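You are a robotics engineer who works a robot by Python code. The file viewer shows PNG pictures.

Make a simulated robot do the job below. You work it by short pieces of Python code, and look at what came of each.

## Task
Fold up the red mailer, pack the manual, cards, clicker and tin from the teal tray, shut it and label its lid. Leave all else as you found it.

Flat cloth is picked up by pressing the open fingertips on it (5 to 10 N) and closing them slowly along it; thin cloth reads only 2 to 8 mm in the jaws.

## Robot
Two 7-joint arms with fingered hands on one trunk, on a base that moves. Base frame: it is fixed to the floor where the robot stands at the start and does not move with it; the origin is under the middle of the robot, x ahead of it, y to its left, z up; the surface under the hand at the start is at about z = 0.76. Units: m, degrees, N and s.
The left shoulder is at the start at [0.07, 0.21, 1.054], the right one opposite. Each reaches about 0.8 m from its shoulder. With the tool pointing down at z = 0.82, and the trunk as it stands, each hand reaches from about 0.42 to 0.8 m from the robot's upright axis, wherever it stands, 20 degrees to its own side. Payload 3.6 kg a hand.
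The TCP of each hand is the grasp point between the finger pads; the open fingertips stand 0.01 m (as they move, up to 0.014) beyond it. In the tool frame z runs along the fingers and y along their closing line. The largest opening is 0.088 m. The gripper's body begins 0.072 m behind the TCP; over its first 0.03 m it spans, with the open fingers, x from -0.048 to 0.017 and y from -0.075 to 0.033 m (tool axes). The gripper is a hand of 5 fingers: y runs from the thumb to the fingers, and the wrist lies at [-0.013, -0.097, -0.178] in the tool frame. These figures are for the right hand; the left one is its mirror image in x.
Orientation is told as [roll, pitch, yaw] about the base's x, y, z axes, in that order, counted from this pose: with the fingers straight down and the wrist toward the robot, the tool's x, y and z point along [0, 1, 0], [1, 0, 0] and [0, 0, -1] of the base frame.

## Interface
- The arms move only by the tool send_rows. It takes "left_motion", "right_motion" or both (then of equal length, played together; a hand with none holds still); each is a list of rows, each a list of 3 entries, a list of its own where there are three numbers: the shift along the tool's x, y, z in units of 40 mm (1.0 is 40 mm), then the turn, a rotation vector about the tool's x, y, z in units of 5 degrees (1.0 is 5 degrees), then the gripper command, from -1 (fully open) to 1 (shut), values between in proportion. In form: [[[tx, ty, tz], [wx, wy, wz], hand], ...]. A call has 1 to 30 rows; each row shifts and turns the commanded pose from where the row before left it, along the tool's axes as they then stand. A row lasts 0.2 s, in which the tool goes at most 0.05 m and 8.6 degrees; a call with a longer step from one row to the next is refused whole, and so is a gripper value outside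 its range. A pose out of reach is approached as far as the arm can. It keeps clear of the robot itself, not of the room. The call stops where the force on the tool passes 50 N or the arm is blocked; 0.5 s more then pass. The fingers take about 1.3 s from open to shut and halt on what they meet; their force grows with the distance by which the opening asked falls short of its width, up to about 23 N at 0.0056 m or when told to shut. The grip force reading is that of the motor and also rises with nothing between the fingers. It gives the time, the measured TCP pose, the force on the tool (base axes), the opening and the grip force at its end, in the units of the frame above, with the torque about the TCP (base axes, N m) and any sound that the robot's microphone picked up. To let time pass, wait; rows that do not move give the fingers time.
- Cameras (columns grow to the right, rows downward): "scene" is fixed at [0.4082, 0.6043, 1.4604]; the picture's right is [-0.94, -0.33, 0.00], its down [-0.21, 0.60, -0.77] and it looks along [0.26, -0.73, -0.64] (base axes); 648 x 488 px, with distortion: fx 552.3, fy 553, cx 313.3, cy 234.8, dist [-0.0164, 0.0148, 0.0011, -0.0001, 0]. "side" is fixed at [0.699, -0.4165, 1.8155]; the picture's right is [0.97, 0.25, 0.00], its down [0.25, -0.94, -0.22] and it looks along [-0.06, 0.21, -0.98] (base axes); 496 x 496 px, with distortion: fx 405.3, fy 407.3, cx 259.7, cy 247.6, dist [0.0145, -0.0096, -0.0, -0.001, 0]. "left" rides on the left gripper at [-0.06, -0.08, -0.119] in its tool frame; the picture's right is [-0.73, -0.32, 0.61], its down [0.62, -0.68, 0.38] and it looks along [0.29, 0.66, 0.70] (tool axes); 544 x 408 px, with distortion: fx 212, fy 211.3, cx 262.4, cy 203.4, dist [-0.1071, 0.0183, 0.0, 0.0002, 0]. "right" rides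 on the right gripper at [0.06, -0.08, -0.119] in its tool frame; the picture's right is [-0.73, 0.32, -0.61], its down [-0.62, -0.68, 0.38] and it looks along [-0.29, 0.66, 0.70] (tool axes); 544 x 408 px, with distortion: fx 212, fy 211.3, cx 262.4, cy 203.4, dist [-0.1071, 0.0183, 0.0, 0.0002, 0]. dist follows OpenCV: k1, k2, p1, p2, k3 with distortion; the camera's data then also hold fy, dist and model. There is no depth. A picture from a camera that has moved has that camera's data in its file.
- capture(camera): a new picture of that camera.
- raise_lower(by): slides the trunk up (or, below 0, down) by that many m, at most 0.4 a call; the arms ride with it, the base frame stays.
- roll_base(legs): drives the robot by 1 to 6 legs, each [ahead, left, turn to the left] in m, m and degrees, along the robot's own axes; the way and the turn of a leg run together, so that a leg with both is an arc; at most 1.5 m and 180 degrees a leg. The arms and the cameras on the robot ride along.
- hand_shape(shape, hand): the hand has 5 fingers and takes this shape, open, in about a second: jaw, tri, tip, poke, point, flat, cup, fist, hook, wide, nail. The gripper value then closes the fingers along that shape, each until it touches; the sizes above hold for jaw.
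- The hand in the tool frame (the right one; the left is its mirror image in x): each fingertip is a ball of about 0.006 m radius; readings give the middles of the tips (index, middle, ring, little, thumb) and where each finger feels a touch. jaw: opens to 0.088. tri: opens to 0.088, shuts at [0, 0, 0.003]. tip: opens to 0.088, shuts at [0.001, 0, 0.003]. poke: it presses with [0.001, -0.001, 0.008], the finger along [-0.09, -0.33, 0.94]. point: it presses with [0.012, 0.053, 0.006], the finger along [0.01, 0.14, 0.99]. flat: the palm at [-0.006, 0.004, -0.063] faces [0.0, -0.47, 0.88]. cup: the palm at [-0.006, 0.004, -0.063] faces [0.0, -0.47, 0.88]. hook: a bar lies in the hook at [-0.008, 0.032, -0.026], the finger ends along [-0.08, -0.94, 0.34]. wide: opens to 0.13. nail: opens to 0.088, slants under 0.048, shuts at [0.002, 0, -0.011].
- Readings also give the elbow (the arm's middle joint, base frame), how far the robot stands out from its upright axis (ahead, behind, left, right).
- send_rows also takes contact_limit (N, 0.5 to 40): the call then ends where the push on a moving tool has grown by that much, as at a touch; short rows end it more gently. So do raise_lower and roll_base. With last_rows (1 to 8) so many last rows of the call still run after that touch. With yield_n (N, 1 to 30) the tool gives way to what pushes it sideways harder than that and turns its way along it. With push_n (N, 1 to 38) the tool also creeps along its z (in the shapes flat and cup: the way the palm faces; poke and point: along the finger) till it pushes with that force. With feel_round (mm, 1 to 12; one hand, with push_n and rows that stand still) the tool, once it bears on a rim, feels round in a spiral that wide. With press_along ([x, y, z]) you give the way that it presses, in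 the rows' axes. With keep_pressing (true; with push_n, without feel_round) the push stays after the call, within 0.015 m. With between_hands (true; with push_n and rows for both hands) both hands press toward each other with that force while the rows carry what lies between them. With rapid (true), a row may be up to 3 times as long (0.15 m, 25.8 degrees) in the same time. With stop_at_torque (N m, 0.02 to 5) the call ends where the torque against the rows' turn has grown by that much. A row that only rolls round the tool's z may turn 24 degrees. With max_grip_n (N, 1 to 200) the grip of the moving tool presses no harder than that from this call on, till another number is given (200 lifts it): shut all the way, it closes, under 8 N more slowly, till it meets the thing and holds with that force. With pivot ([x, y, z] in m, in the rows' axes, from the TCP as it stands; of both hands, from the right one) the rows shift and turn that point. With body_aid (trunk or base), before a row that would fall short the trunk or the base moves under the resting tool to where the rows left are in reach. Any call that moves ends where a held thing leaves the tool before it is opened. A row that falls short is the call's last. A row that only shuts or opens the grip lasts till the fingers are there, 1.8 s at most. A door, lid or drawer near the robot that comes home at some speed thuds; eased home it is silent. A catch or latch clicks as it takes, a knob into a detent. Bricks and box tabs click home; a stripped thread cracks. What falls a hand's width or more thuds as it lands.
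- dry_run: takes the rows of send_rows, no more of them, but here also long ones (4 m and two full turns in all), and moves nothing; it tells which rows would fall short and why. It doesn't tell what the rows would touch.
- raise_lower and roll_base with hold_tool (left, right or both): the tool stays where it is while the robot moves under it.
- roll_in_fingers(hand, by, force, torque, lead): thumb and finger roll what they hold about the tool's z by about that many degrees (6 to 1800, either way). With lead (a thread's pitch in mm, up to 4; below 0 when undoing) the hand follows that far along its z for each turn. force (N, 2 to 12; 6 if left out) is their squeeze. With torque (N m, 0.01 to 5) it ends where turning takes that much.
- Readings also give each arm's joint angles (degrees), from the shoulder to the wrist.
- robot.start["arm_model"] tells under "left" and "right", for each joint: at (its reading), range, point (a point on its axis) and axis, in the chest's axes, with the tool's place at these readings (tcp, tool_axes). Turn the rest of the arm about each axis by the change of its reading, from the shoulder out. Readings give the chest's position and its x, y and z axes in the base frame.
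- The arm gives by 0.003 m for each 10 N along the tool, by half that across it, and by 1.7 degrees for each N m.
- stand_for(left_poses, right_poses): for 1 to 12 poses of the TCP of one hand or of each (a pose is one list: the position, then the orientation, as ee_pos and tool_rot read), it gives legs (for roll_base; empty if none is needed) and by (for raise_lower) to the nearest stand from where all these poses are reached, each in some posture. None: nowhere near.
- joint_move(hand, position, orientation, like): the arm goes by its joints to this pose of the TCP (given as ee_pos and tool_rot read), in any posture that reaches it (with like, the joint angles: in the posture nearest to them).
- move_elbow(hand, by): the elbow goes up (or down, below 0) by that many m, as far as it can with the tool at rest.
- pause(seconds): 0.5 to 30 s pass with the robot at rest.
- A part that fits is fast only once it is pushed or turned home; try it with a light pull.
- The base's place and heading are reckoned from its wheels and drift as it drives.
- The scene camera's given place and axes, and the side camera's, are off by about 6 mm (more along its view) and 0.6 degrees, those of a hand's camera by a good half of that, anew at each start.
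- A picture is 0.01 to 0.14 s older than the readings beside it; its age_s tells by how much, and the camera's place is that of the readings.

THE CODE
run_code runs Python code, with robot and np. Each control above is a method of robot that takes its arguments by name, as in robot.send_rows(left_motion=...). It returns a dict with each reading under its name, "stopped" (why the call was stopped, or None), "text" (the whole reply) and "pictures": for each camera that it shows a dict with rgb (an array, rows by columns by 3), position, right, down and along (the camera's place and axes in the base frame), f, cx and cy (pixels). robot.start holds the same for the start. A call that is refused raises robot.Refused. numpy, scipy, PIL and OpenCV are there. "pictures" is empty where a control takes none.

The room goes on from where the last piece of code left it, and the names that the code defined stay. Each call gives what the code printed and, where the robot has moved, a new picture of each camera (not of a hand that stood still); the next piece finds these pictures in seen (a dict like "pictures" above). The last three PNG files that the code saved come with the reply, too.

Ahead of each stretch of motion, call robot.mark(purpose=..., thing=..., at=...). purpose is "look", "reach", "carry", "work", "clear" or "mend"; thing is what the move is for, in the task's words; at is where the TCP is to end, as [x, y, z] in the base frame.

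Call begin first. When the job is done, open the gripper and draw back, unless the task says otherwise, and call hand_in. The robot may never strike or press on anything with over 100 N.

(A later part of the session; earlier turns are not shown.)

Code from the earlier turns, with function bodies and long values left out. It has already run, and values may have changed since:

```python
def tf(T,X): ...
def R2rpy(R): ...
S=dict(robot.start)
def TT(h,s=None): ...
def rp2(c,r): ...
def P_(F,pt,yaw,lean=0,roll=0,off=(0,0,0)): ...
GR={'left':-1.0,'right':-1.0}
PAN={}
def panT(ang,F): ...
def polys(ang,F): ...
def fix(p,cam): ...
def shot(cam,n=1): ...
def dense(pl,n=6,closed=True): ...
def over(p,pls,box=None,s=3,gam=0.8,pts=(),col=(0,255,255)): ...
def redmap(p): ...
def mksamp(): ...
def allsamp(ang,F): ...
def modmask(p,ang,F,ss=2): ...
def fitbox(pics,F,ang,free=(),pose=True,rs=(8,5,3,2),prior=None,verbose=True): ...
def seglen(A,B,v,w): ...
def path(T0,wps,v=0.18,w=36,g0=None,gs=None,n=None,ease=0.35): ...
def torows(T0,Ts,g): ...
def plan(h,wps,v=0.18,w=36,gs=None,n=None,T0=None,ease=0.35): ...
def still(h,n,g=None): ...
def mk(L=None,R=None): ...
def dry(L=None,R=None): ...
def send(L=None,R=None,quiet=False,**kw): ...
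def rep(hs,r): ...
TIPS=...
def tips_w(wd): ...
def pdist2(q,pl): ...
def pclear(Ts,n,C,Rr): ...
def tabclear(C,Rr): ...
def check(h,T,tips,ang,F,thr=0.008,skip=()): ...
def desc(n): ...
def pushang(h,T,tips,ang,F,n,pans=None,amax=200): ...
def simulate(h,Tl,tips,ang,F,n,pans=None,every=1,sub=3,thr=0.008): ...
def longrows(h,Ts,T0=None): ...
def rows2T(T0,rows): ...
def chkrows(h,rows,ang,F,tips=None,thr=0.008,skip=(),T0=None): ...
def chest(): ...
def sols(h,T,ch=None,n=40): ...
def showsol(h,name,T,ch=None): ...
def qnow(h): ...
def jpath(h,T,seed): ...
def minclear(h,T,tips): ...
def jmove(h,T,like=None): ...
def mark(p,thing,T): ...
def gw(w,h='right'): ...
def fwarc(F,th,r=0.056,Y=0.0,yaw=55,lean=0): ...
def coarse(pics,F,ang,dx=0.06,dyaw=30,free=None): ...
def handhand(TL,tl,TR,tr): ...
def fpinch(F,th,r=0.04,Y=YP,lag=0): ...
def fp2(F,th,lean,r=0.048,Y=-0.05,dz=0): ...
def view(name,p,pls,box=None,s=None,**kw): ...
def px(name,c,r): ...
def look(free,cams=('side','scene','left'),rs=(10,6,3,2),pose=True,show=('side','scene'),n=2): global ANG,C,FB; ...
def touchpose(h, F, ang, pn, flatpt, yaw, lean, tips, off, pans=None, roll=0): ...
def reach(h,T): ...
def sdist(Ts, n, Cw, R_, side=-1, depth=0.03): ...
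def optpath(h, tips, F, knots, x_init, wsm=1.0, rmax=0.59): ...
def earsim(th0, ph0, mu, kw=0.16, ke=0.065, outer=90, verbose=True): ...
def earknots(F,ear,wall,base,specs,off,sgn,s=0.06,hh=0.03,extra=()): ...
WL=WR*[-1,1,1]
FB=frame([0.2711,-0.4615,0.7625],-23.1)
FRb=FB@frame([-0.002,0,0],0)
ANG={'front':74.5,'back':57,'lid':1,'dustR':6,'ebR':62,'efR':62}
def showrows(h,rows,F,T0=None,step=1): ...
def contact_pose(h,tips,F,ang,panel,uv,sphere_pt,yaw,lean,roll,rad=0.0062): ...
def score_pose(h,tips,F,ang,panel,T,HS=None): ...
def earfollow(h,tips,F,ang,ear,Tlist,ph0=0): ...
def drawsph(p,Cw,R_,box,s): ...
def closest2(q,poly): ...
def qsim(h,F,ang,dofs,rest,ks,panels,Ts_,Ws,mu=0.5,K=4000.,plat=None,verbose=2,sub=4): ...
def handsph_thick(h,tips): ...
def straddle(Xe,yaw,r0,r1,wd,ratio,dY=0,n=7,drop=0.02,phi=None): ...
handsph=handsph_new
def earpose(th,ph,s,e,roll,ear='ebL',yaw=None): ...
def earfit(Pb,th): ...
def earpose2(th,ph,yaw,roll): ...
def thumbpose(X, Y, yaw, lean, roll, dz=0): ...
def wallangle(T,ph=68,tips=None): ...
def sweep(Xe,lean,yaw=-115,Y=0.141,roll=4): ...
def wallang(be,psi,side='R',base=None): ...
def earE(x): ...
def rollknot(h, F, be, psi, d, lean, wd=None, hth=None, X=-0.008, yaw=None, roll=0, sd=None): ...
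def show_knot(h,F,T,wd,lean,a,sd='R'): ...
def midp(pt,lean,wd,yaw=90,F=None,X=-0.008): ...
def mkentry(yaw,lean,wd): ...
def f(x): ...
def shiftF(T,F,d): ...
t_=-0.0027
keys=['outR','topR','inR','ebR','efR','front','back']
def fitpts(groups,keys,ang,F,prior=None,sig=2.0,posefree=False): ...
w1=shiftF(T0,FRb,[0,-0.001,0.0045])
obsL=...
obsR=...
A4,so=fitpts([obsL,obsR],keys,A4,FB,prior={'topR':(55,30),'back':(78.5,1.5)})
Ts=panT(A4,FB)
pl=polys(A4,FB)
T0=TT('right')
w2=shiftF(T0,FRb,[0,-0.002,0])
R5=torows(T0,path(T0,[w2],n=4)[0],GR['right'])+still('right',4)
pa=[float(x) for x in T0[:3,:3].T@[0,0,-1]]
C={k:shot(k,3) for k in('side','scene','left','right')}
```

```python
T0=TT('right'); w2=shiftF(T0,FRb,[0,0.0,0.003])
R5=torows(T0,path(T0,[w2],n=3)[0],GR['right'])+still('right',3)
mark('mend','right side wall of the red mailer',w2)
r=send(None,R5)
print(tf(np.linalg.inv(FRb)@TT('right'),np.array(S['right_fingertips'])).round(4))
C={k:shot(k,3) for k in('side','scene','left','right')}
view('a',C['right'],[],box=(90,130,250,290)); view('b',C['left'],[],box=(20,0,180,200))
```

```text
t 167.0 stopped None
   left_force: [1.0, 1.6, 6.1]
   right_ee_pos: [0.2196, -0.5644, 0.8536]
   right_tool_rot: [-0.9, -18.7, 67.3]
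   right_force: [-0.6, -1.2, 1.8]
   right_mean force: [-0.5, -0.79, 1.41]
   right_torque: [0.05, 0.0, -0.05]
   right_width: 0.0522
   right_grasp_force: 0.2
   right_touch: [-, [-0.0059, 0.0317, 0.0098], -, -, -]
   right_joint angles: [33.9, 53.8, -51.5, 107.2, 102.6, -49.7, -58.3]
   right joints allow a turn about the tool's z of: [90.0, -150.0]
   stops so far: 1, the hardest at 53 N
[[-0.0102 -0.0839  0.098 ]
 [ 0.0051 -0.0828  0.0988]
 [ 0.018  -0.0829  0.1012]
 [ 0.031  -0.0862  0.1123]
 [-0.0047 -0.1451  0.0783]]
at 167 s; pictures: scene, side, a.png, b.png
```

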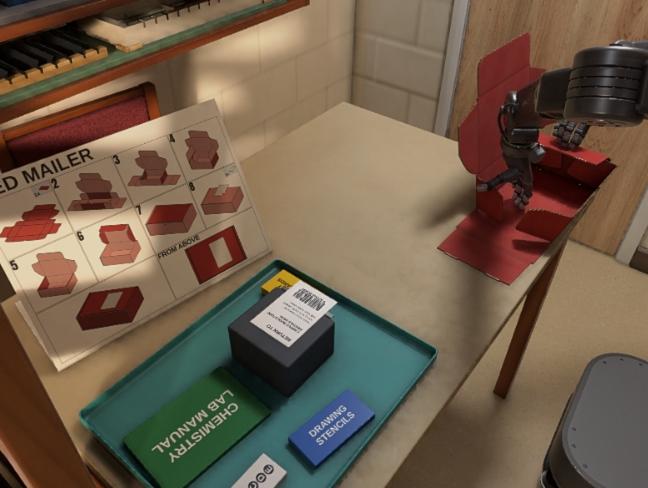

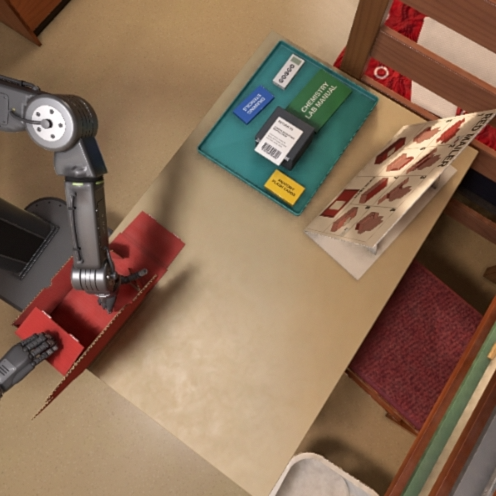

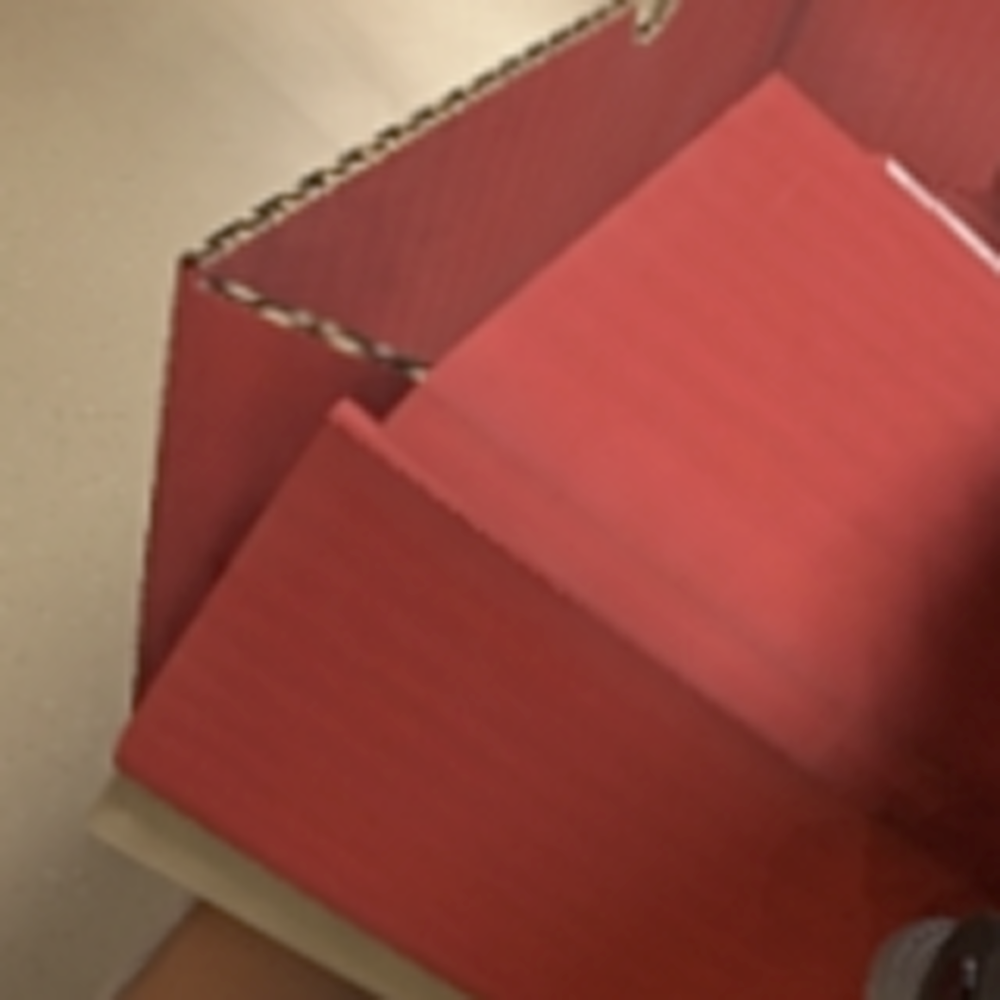

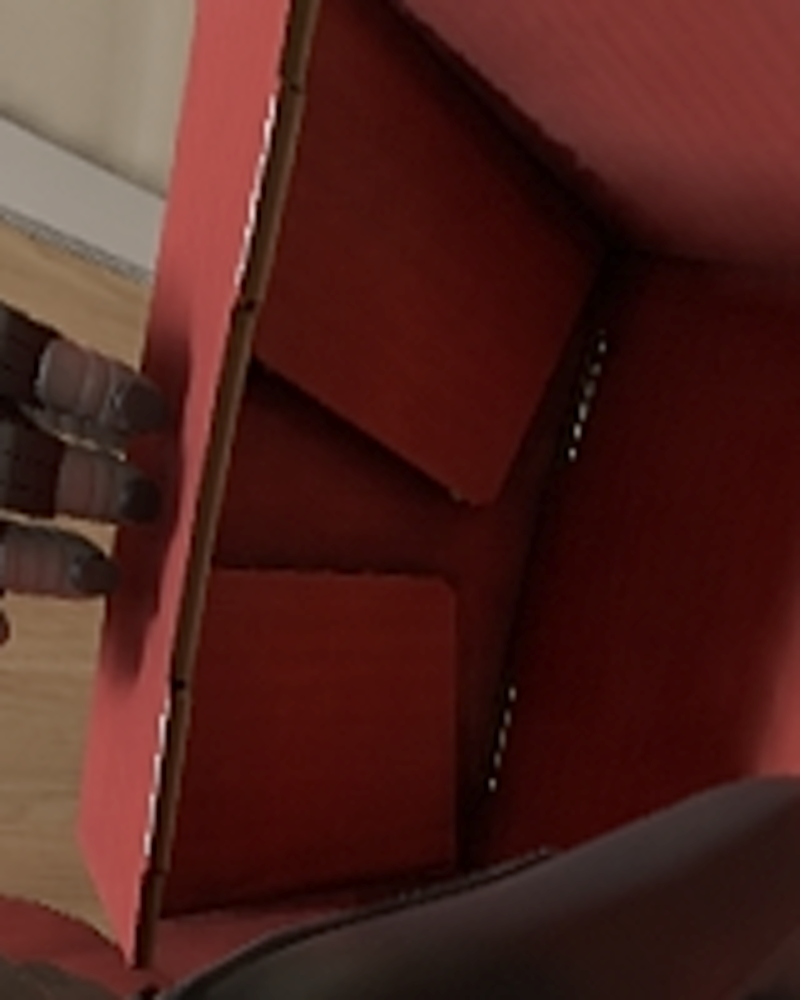

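```python
obsL=[('inR',[0.0785,-0.208,t_],px('b',78,832)),('inR',[0.0752,-0.2843,t_],px('b',136,966)),
      ('ebR',[0.089,-0.1976,0],px('b',446,577)),('ebR',[0.0845,-0.192,0],px('b',457,590)),('efR',[-0.089,-0.1976,0],px('b',474,505)),('efR',[-0.0845,-0.192,0],px('b',493,499)),('back',[0.1601,-0.1205,0],px('b',131,905)),('base',[-0.0818,-0.1222,0],px('b',607,240))]
obsR=[('front',[-0.1601,-0.1205,t_],px('a',181,258)),('outR',[-0.0818,-0.2015,t_],px('a',331,411)),('outR',[-0.0818,-0.1222,t_],px('a',115,757)),('inR',[-0.0785,-0.208,t_],px('a',424,376)),('topR',[-0.0785,-0.2015,t_],px('a',380,430)),('inR',[-0.0752,-0.2843,t_],px('a',779,70))]
A4,so=fitpts([obsL,obsR],keys,A4,FB,prior={'topR':(55,30),'back':(78.5,1.5)})
Ts=panT(A4,FB)
for e in('efR','ebR'):
    P3=tf(Ts[e],PAN[e]['poly']+[0,0,-0.00135]); print(e,tf(np.linalg.inv(FB),P3[3:]).round(4).tolist(),'in inner frame',tf(np.linalg.inv(Ts['inR']),P3[3:]).round(4).tolist())
print(tf(np.linalg.inv(Ts['inR']),tf(TT('right'),np.array(S['right_fingertips']))).round(4))
print(S['right_fingertips'],R2rpy((np.linalg.inv(FRb)@TT('right'))[:3,:3]))
piv=tf(np.linalg.inv(FRb)@TT('right'),S['right_fingertips'][1]); print(piv)
def pivpose(pt,yaw,lean,roll,wd): return P_(FRb,pt,yaw,lean,roll,tips_w(wd)[1])
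sw=[(72,14,0,0.08),(52,8,0,0.11),(32,4,0,0.13),(17,6,0,0.13),(15,15,0,0.128),(15,19,0,0.092)]
Ts_=[pivpose(piv,*s) for s in sw]
for T,s in zip(Ts_,sw): print(s,tf(np.linalg.inv(FRb)@T,tips_w(s[3])[4]).round(3),'reach %.3f'%reach('right',T),check('right',T,tips_w(s[3]),A4,FRb,0.008),handhand(TT('left'),TIPS['wide'],T,tips_w(s[3])))
d=robot.dry_run(right_motion=longrows('right',Ts_)); print(d['text'].split('\n')[0])
```

```text
{'outR': 86.5, 'topR': 51.6, 'inR': 30.7, 'ebR': 84.7, 'efR': 97.8, 'front': 75.0, 'back': 80.3} offs [-0.3 -3.8 -1.1 -2.4 -0.4 -0.6] rms 0.87
efR [[-0.0234, -0.1104, 0.0763], [-0.0501, -0.1137, 0.0817], [-0.1013, -0.1208, 0.0721]] in inner frame [[-0.0234, -0.2184, 0.0073], [-0.0501, -0.2162, 0.0014], [-0.1013, -0.2074, 0.0094]]
ebR [[0.0162, -0.1279, 0.0707], [0.0424, -0.1257, 0.0785], [0.0946, -0.1208, 0.0736]] in inner frame [[0.0162, -0.2001, 0.0095], [0.0424, -0.2039, 0.0023], [0.0946, -0.2076, 0.008]]
[[-0.0122 -0.2487 -0.0088]
 [ 0.0031 -0.2499 -0.0094]
 [ 0.016  -0.2502 -0.0117]
 [ 0.029  -0.2491 -0.0232]
 [-0.0067 -0.1848 -0.0014]]
[[0.005, 0.0316, 0.0033], [-0.0103, 0.0328, 0.0031], [-0.0232, 0.0333, 0.001], [-0.0364, 0.0337, -0.0104], [-0.0001, -0.0327, 0.0024]] [ -0.9 -18.7  90.4]
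[ 0.0051 -0.0828  0.0988]
(72, 14, 0, 0.08) [-0.031 -0.165  0.078] reach 0.351 {'inR': ('middle', 1)} (123, 'middleP', 'index')
(52, 8, 0, 0.11) [-0.076 -0.173  0.084] reach 0.299 {'inR': ('index', 1)} (119, 'middleP', 'index')
(32, 4, 0, 0.13) [-0.118 -0.15   0.091] reach 0.271 {'inR': ('index', 0)} (116, 'middleP', 'index')
(17, 6, 0, 0.13) [-0.131 -0.116  0.086] reach 0.269 {'inR': ('index', 0)} (114, 'middleP', 'index')
(15, 15, 0, 0.128) [-0.128 -0.11   0.064] reach 0.275 {'inR': ('index', 0)} (113, 'middleP', 'index')
(15, 19, 0, 0.092) [-0.093 -0.1    0.067] reach 0.277 {'front': ('thumb', 0), 'inR': ('index', -1)} (113, 'middleP', 'index')
right hand would fall short: row 5, 6 (row 5: joint 3, 6 at its end (1 is at the shoulder); short by 0.004 m and 4.0 degrees; another posture of the arm reaches the last pose; with body_aid the robot looks for a place from which the rows are in reach)
at 167 s; pictures: scene, side
```

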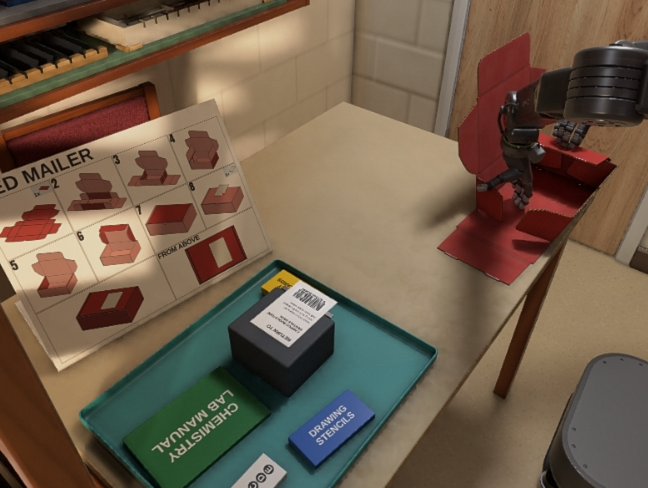

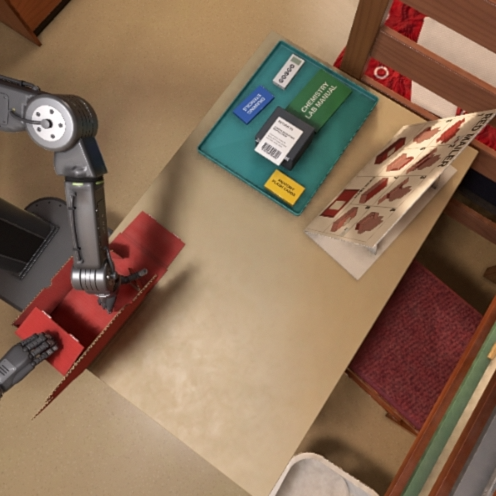

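```python
print(S['right_joint angles'],S['right_elbow'])
for roll in (-20,-10,10,20):
    for l1,l2 in ((15,19),(10,14)):
        sw=[(72,14,roll*0.2,0.08),(52,8,roll*0.5,0.11),(32,4,roll*0.8,0.13),(17,5,roll,0.13),(15,l1,roll,0.128),(15,l2,roll,0.092)]
        Ts_=[pivpose(piv,*s) for s in sw]
        d=robot.dry_run(right_motion=longrows('right',Ts_))
        print(roll,l1,l2,tf(np.linalg.inv(FRb)@Ts_[-1],[-0.013,-0.097,-0.178]).round(3),'%.3f'%reach('right',Ts_[-1]),d['text'].split('\n')[0][:130])
```

```text
[33.9, 53.8, -51.5, 107.2, 102.6, -49.7, -58.3] [-0.1011, -0.8143, 1.015]
-20 15 19 [-0.199 -0.078  0.211] 0.305 right hand would fall short: row 3, 5, 6 (row 3: joint 6 at its end (1 is at the shoulder); short by 0.006 m and 5.0 degrees; anot
-20 10 14 [-0.189 -0.075  0.228] 0.302 right hand would fall short: row 3, 5, 6 (row 3: joint 6 at its end (1 is at the shoulder); short by 0.006 m and 5.0 degrees; anot
-10 15 19 [-0.194 -0.108  0.218] 0.287 right hand would fall short: row 5, 6 (row 5: joint 3, 6 at its end (1 is at the shoulder); short by 0.008 m and 7.0 degrees; anot
-10 10 14 [-0.183 -0.105  0.235] 0.285 right hand would fall short: row 6 (row 6: joint 3, 6 at its end (1 is at the shoulder); short by 0.016 m and 6.0 degrees; another
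10 15 19 [-0.177 -0.168  0.217] 0.274 every row is in reach
10 10 14 [-0.167 -0.165  0.234] 0.271 every row is in reach
20 15 19 [-0.167 -0.196  0.209] 0.280 every row is in reach
20 10 14 [-0.157 -0.194  0.225] 0.276 every row is in reach
at 167 s; pictures: scene, side
```

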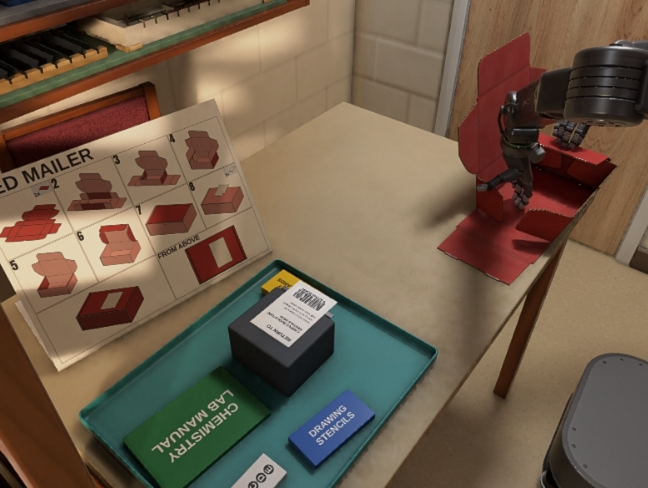

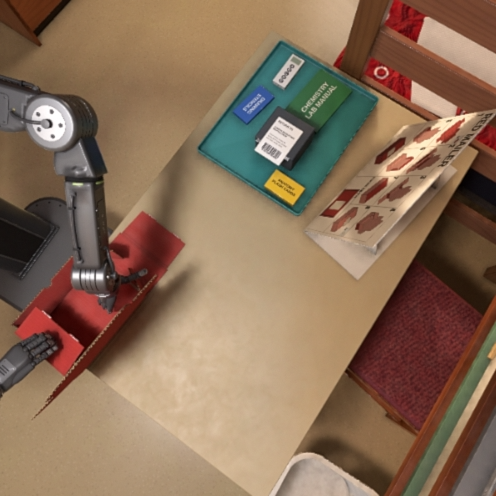

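```python
T0=TT('left'); pa=[float(x) for x in T0[:3,:3].T@[0,0,-1]]
mark('work','red mailer floor',T0)
r=send(still('left',5),push_n=17,press_along=pa,keep_pressing=True)
ANG.update({k:A4[k] for k in keys}); ANG['back']=83
look(['back'],pose=False,cams=('side','scene'),show=('scene',))
pv=piv+[0,0.001,0.0003]
sw=[(72,14,3,0.08),(52,8,7,0.11),(33,4,10,0.13),(18,5,12,0.13),(15,14,12,0.128)]
Ts_=[pivpose(pv,*s) for s in sw]
GR['right']=gw(0.053)
R6=plan('right',Ts_,v=0.09,w=30,gs=[gw(s[3]) for s in sw])
showrows('right',R6,FRb); chkrows('right',R6,ANG,FRb,thr=0.005)
d=robot.dry_run(right_motion=R6); print(d['text'].split('\n')[0])
```

```text
t 168.7 stopped None
   left_ee_pos: [0.3559, -0.373, 0.7955]
   left_tool_rot: [4.5, 31.1, -137.9]
   left_force: [1.1, 3.9, 16.0]
   left_mean force: [1.04, 3.41, 13.92]
   left_still pressing with: 17
   left_torque: [-0.47, 0.45, -0.1]
   left_width: 0.13
   left_grasp_force: 0.0
   left_touch: [-, [0.0049, 0.0723, -0.0046], -, -, [-0.0006, -0.0441, -0.027]]
   left_joint angles: [89.7, 22.3, -122.4, 85.3, 96.9, -51.5, -64.2]
   right_force: [-0.1, -0.2, 1.5]
   left joints allow a turn about the tool's z of: [70.0, -100.0]
   stops so far: 1, the hardest at 53 N
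fit n [171, 290] mad 0.60 pos [ 0.2711 -0.4615  0.7625] yaw -23.10 {'front': 75.0, 'back': 79.2, 'lid': 0.0, 'dustR': 4.0, 'ebR': 84.7, 'efR': 97.8, 'efL': 62.3, 'ebL': 65.0, 'outR': 86.5, 'topR': 51.6, 'inR': 30.7}
0 tcp [-0.006 -0.116  0.091] mid [ 0.004 -0.083  0.099] th [-0.007 -0.147  0.079] [ -0. -18.  89.] 0.055 reach 0.401
1 tcp [-0.009 -0.118  0.091] mid [ 0.004 -0.083  0.099] th [-0.013 -0.153  0.079] [  1. -17.  84.] 0.062 reach 0.390
2 tcp [-0.013 -0.12   0.091] mid [ 0.004 -0.082  0.099] th [-0.021 -0.159  0.079] [  2. -16.  78.] 0.071 reach 0.376
3 tcp [-0.017 -0.122  0.091] mid [ 0.005 -0.082  0.099] th [-0.031 -0.164  0.079] [  3. -14.  72.] 0.08 reach 0.361
4 tcp [-0.023 -0.124  0.091] mid [ 0.005 -0.082  0.098] th [-0.042 -0.168  0.079] [  4. -13.  67.] 0.088 reach 0.348
5 tcp [-0.029 -0.124  0.089] mid [ 0.005 -0.082  0.099] th [-0.055 -0.171  0.081] [  5. -11.  61.] 0.097 reach 0.335
6 tcp [-0.036 -0.124  0.088] mid [ 0.005 -0.082  0.099] th [-0.069 -0.173  0.083] [ 7. -9. 55.] 0.105 reach 0.322
7 tcp [-0.042 -0.123  0.087] mid [ 0.005 -0.082  0.099] th [-0.081 -0.171  0.086] [ 7. -8. 50.] 0.113 reach 0.311
8 tcp [-0.049 -0.12   0.086] mid [ 0.005 -0.082  0.1  ] th [-0.095 -0.167  0.088] [ 8. -6. 44.] 0.119 reach 0.299
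9 tcp [-0.055 -0.116  0.086] mid [ 0.004 -0.082  0.1  ] th [-0.108 -0.16   0.09 ] [ 9. -5. 38.] 0.125 reach 0.289
10 tcp [-0.059 -0.11   0.085] mid [ 0.005 -0.082  0.099] th [-0.117 -0.151  0.092] [10. -4. 32.] 0.13 reach 0.282
11 tcp [-0.062 -0.103  0.085] mid [ 0.005 -0.081  0.099] th [-0.124 -0.137  0.091] [11. -4. 27.] 0.13 reach 0.275
12 tcp [-0.064 -0.095  0.085] mid [ 0.005 -0.081  0.099] th [-0.129 -0.123  0.091] [12. -5. 21.] 0.13 reach 0.271
13 tcp [-0.064 -0.091  0.083] mid [ 0.005 -0.081  0.101] th [-0.131 -0.115  0.085] [12. -8. 17.] 0.129 reach 0.268
14 tcp [-0.062 -0.089  0.076] mid [ 0.005 -0.081  0.1  ] th [-0.13  -0.111  0.073] [ 12. -12.  16.] 0.128 reach 0.271
15 tcp [-0.062 -0.088  0.074] mid [ 0.005 -0.082  0.099] th [-0.129 -0.11   0.068] [ 12. -14.  15.] 0.128 reach 0.273
  chk right 0 {'inR': ('middle', 1)}
  chk right 1 {'inR': ('middle', 2)}
  chk right 2 {'inR': ('middle', 2)}
  chk right 3 {'inR': ('middle', 1)}
  chk right 4 {'inR': ('middle', 0)}
  chk right 5 {'inR': ('middle', 1)}
  chk right 6 {'inR': ('middle', 1)}
  chk right 7 {'inR': ('middle', 1)}
  chk right 8 {'inR': ('middle', 2)}
  chk right 9 {'inR': ('middle', 2)}
  chk right 10 {'inR': ('middle', 1)}
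  chk right 11 {'inR': ('middle', 1)}
  chk right 12 {'inR': ('middle', 1)}
  chk right 13 {'inR': ('middle', 3)}
  chk right 14 {'inR': ('middle', 2)}
  chk right 15 {'inR': ('middle', 1)}
every row is in reach
at 169 s; pictures: scene, side, a.png
```

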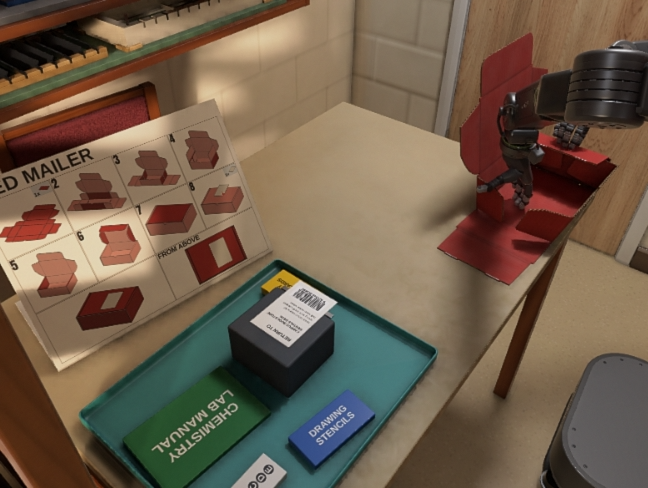

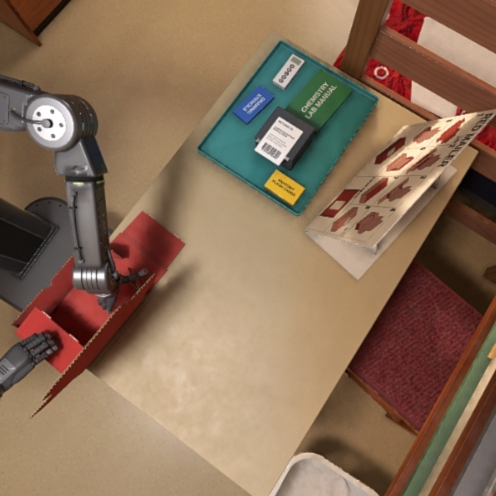

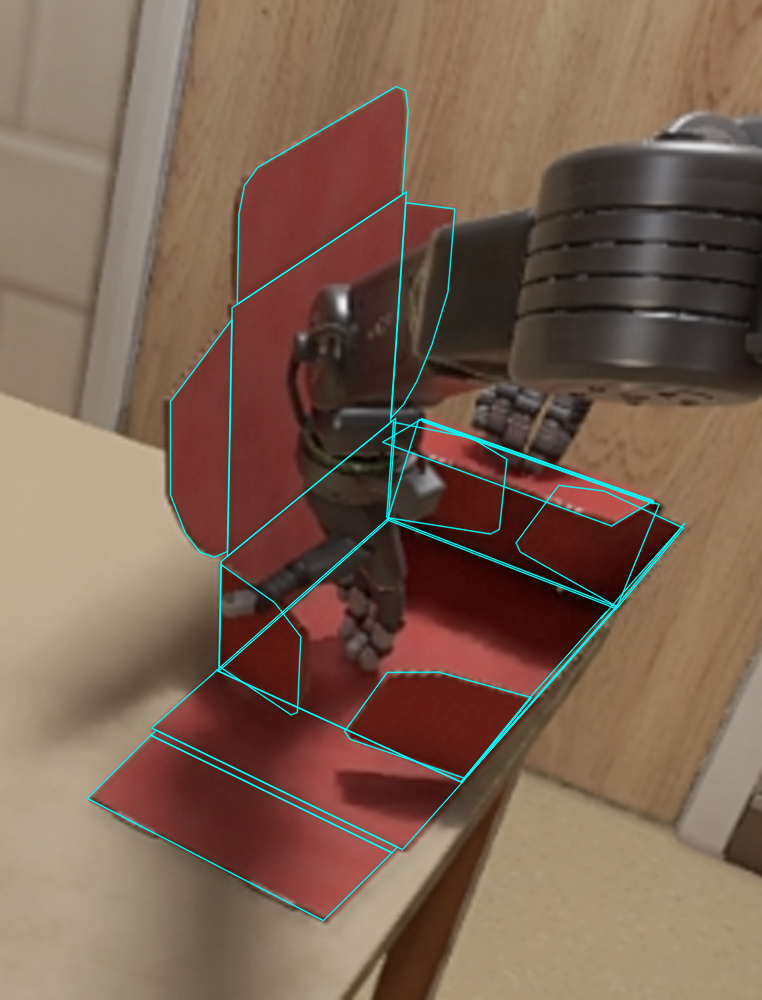

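```python
T0=TT('left'); Tb=np.linalg.inv(FB)@T0; rp=R2rpy(Tb[:3,:3]); tip=tf(Tb,WL)
T1=P_(FB,tip,rp[2],-rp[1]+2.0,rp[0]+2.5,WL)
rows=torows(T0,path(T0,[T1],n=4,v=0.02)[0],-1.0)+still('left',2)
pa=[float(x) for x in T1[:3,:3].T@[0,0,-1]]
mark('work','back wall of the red mailer',T1)
r=send(rows,push_n=17,press_along=pa,keep_pressing=True)
ANG['back']=83
look(['back'],pose=False,cams=('side','scene'),show=())
mark('mend','front wall of the red mailer',Ts_[-1])
R6=plan('right',Ts_,v=0.09,w=30,gs=[gw(s[3]) for s in sw])
r=send(None,R6)
print(tf(np.linalg.inv(FRb)@TT('right'),np.array(S['right_fingertips'])).round(4))
C={k:shot(k,2) for k in('side','scene','left','right')}
pl=polys(ANG,FB)
view('a',C['right'],pl,box=(0,0,544,408)); view('b',C['left'],[],box=(20,0,180,200)); view('c',C['scene'],pl,box=(470,100,648,260))
```

```text
t 170.1 stopped None
   left_ee_pos: [0.3562, -0.3707, 0.7949]
   left_tool_rot: [7.0, 29.3, -137.9]
   left_force: [0.9, 4.7, 14.8]
   left_mean force: [1.77, 5.54, 16.06]
   left_still pressing with: 17
   left_torque: [-0.33, 0.31, -0.04]
   left_width: 0.1299
   left_grasp_force: 0.0
   left_touch: [-, [0.0079, 0.077, -0.0062], -, -, [-0.0004, -0.0424, -0.0292]]
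   left_joint angles: [89.1, 24.4, -121.6, 86.4, 96.4, -49.3, -66.5]
   right_force: [0.6, 0.2, 1.2]
   left joints allow a turn about the tool's z of: [80.0, -110.0]
   stops so far: 1, the hardest at 53 N
fit n [181, 282] mad 0.57 pos [ 0.2711 -0.4615  0.7625] yaw -23.10 {'front': 75.0, 'back': 81.2, 'lid': 0.0, 'dustR': 4.0, 'ebR': 84.7, 'efR': 97.8, 'efL': 62.3, 'ebL': 65.0, 'outR': 86.5, 'topR': 51.6, 'inR': 30.7}
t 174.2 stopped None
   left_force: [-1.1, -0.7, 15.9]
   right_ee_pos: [0.1748, -0.5186, 0.8361]
   right_tool_rot: [11.7, -14.0, -8.0]
   right_force: [0.9, -0.7, 2.7]
   right_torque: [-0.03, -0.16, 0.02]
   right_width: 0.129
   right_grasp_force: 0.0
   right_touch: [-, [-0.0075, 0.0728, -0.006], -, -, -]
   right_joint angles: [6.2, 43.6, -49.6, 137.7, -4.8, -66.0, 62.9]
   right joints allow a turn about the tool's z of: [20.0, -70.0]
   stops so far: 1, the hardest at 53 N
[[-0.002  -0.0716  0.1033]
 [ 0.0031 -0.0834  0.0996]
 [ 0.007  -0.0967  0.0986]
 [ 0.0033 -0.117   0.1123]
 [-0.132  -0.111   0.0673]]
at 174 s; pictures: scene, right, side, a.png, b.png, c.png
```

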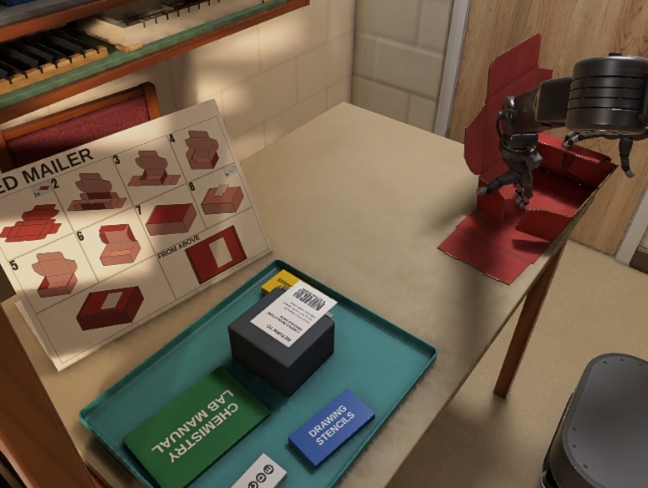

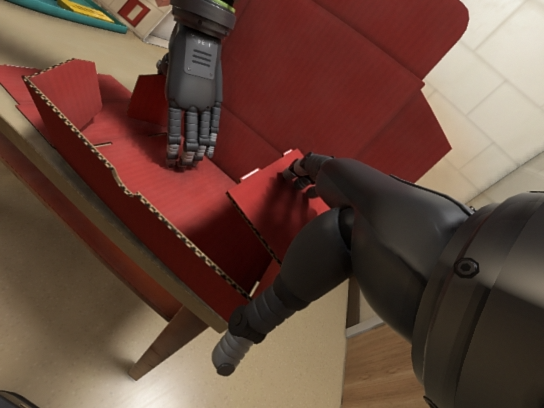

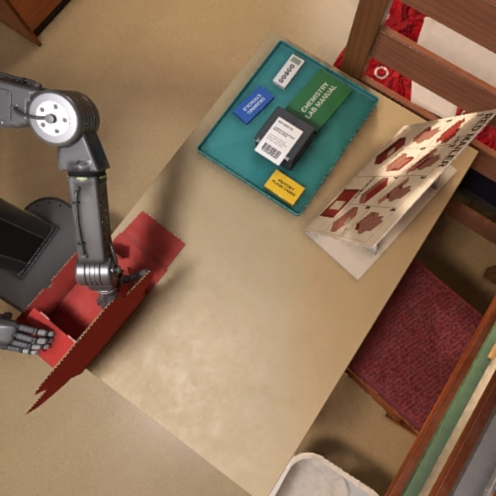

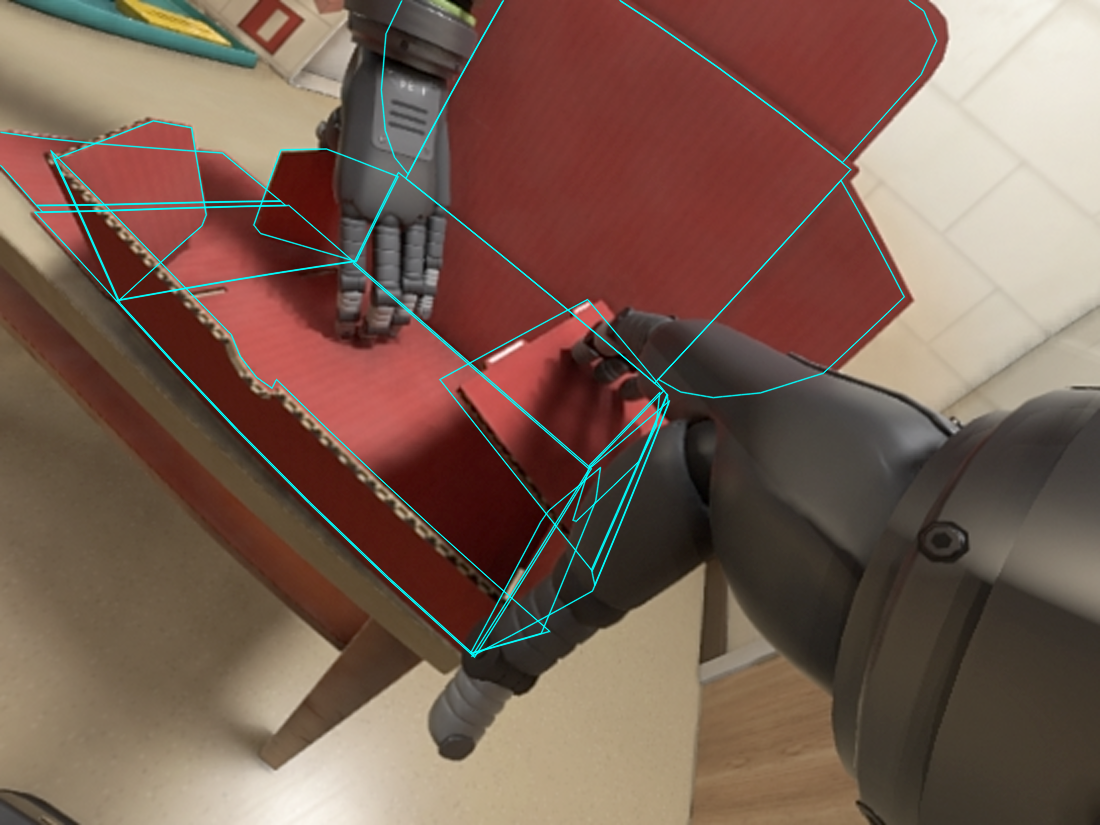

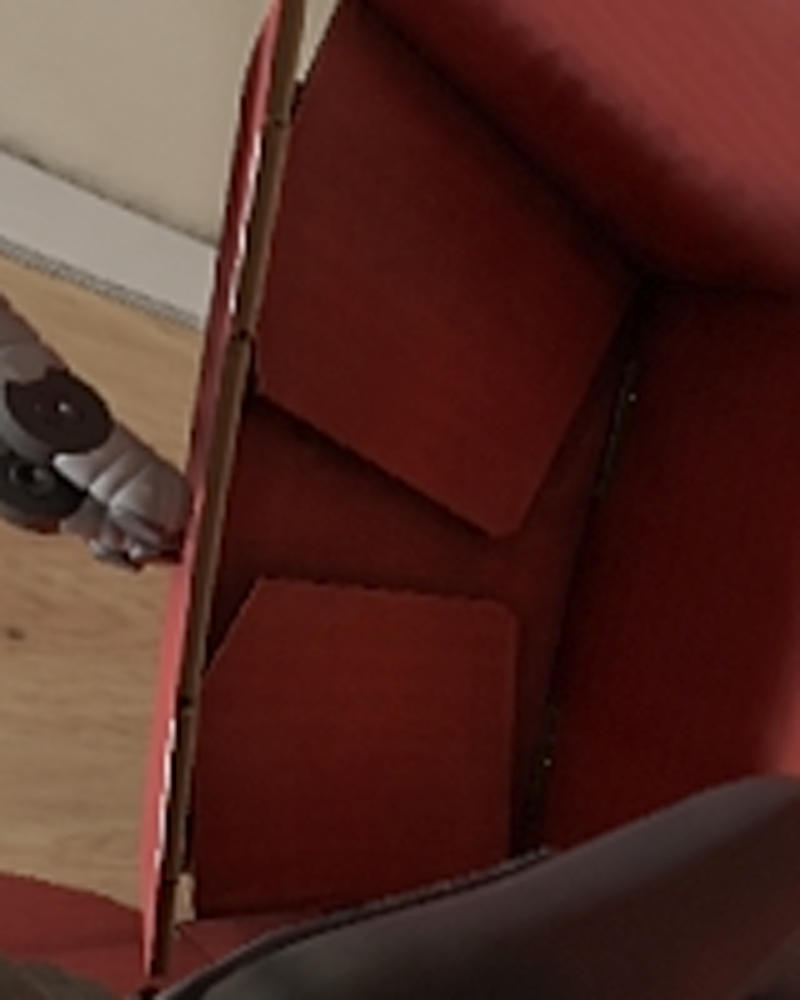

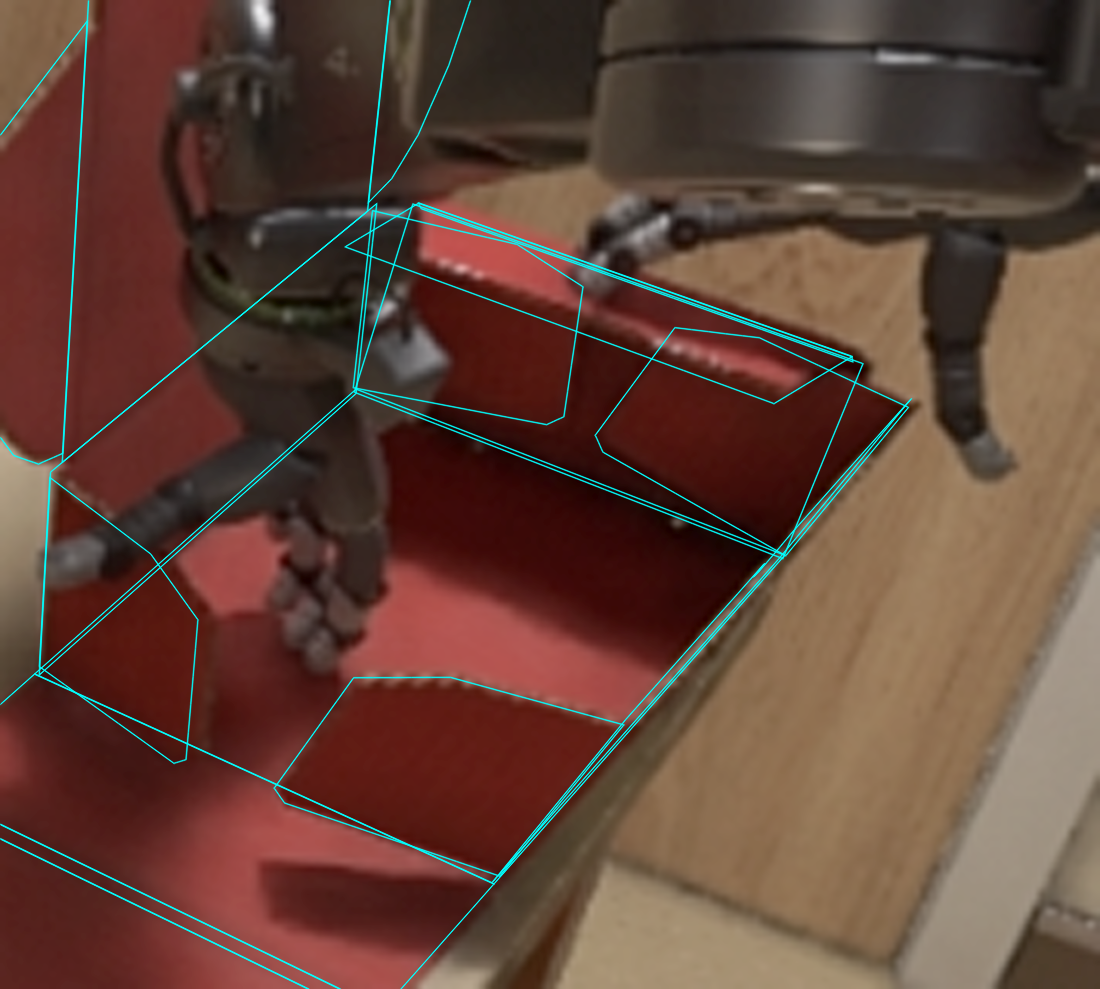

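```python
piv2=tf(np.linalg.inv(FRb)@TT('right'),S['right_fingertips'][1]); print(piv2)
a=dict(ANG); a.update(front=86,efR=88,outR=85)
Tsf=panT(a,FRb); pv=piv2+[0,0.004,-0.0005]
for wd in np.arange(0.12,0.07,-0.001):
    T=pivpose(pv,14,20,12,wd); C_,R_,N_=handsph('right',tips_w(wd)); Cw=tf(T,C_); m=np.char.startswith(N_,'thumb'); d=sdist(Tsf,'front',Cw[m],R_[m])
    if d.min()<0: break
print(wd,tf(np.linalg.inv(FRb),Cw[m][d.argmin()]).round(4),tf(np.linalg.inv(FRb)@T,tips_w(wd)[4]).round(4),check('right',T,tips_w(wd),a,FRb,0.008))
n=7; Ts_=[];gs=[]
for t in np.arange(1,n+1)/n:
    w=0.129+(wd-0.129)*t; Ts_.append(pivpose(piv2+(pv-piv2)*t,15-t,14+6*t,12,w)); gs.append(gw(w))
R7=torows(TT('right'),Ts_,gs)+still('right',2,gs[-1])
d=robot.dry_run(right_motion=R7); print(d['text'].split('\n')[0])
if 'every row' in d['text']:
    mark('work','front wall of the red mailer',Ts_[-1])
    r=send(None,R7)
    print(S['right_fingertips']); print(tf(np.linalg.inv(FRb)@TT('right'),np.array(S['right_fingertips'])).round(4))
    ANG.update(front=84,efR=88,outR=85)
    look(['front','back'],pose=False,cams=('side','scene'),show=())
    pl=polys(ANG,FB)
    view('a',C['right'],pl,box=(0,0,544,408)); view('b',C['left'],[],box=(20,0,180,200)); view('c',C['scene'],pl,box=(470,100,648,260))
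```

```text
[ 0.0031 -0.0834  0.0996]
0.09299999999999997 [-0.0951 -0.0968  0.0764] [-0.0959 -0.0956  0.0667] {'front': ('thumb', 0), 'inR': ('middle', -1)}
every row is in reach
t 176.5 stopped None
   left_force: [-1.1, -1.5, 15.2]
   right_ee_pos: [0.1922, -0.5187, 0.847]
   right_tool_rot: [12.4, -19.8, -9.4]
   right_force: [-4.4, -1.4, 0.8]
   right_mean force: [-2.84, 0.07, 0.53]
   right_torque: [-0.05, 0.03, -0.01]
   right_width: 0.0748
   right_grasp_force: 8.0
   right_touch: [[0.0046, 0.0385, 0.0092], [-0.0125, 0.0453, 0.0097], -, -, [-0.0018, -0.0323, 0.005]]
   right_joint angles: [5.3, 41.9, -48.9, 136.4, -10.8, -62.7, 64.2]
   right joints allow a turn about the tool's z of: [40.0, -80.0]
   stops so far: 1, the hardest at 53 N
[[0.0044, 0.0405, 0.0034], [-0.009, 0.0452, 0.0033], [-0.0231, 0.0459, 0.0001], [-0.036, 0.0458, -0.0158], [-0.0011, -0.0354, 0.0049]]
[[-0.0115 -0.0695  0.096 ]
 [-0.0032 -0.0809  0.095 ]
 [ 0.0008 -0.0948  0.0953]
 [ 0.0003 -0.1114  0.1073]
 [-0.0788 -0.0911  0.0678]]
fit n [94, 266] mad 0.58 pos [ 0.2711 -0.4615  0.7625] yaw -23.10 {'front': 95.6, 'back': 81.5, 'lid': 0.0, 'dustR': 4.0, 'ebR': 84.7, 'efR': 88.0, 'efL': 62.3, 'ebL': 65.0, 'outR': 85.0, 'topR': 51.6, 'inR': 30.7}
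at 177 s; pictures: scene, right, side, a.png, b.png, c.png
```

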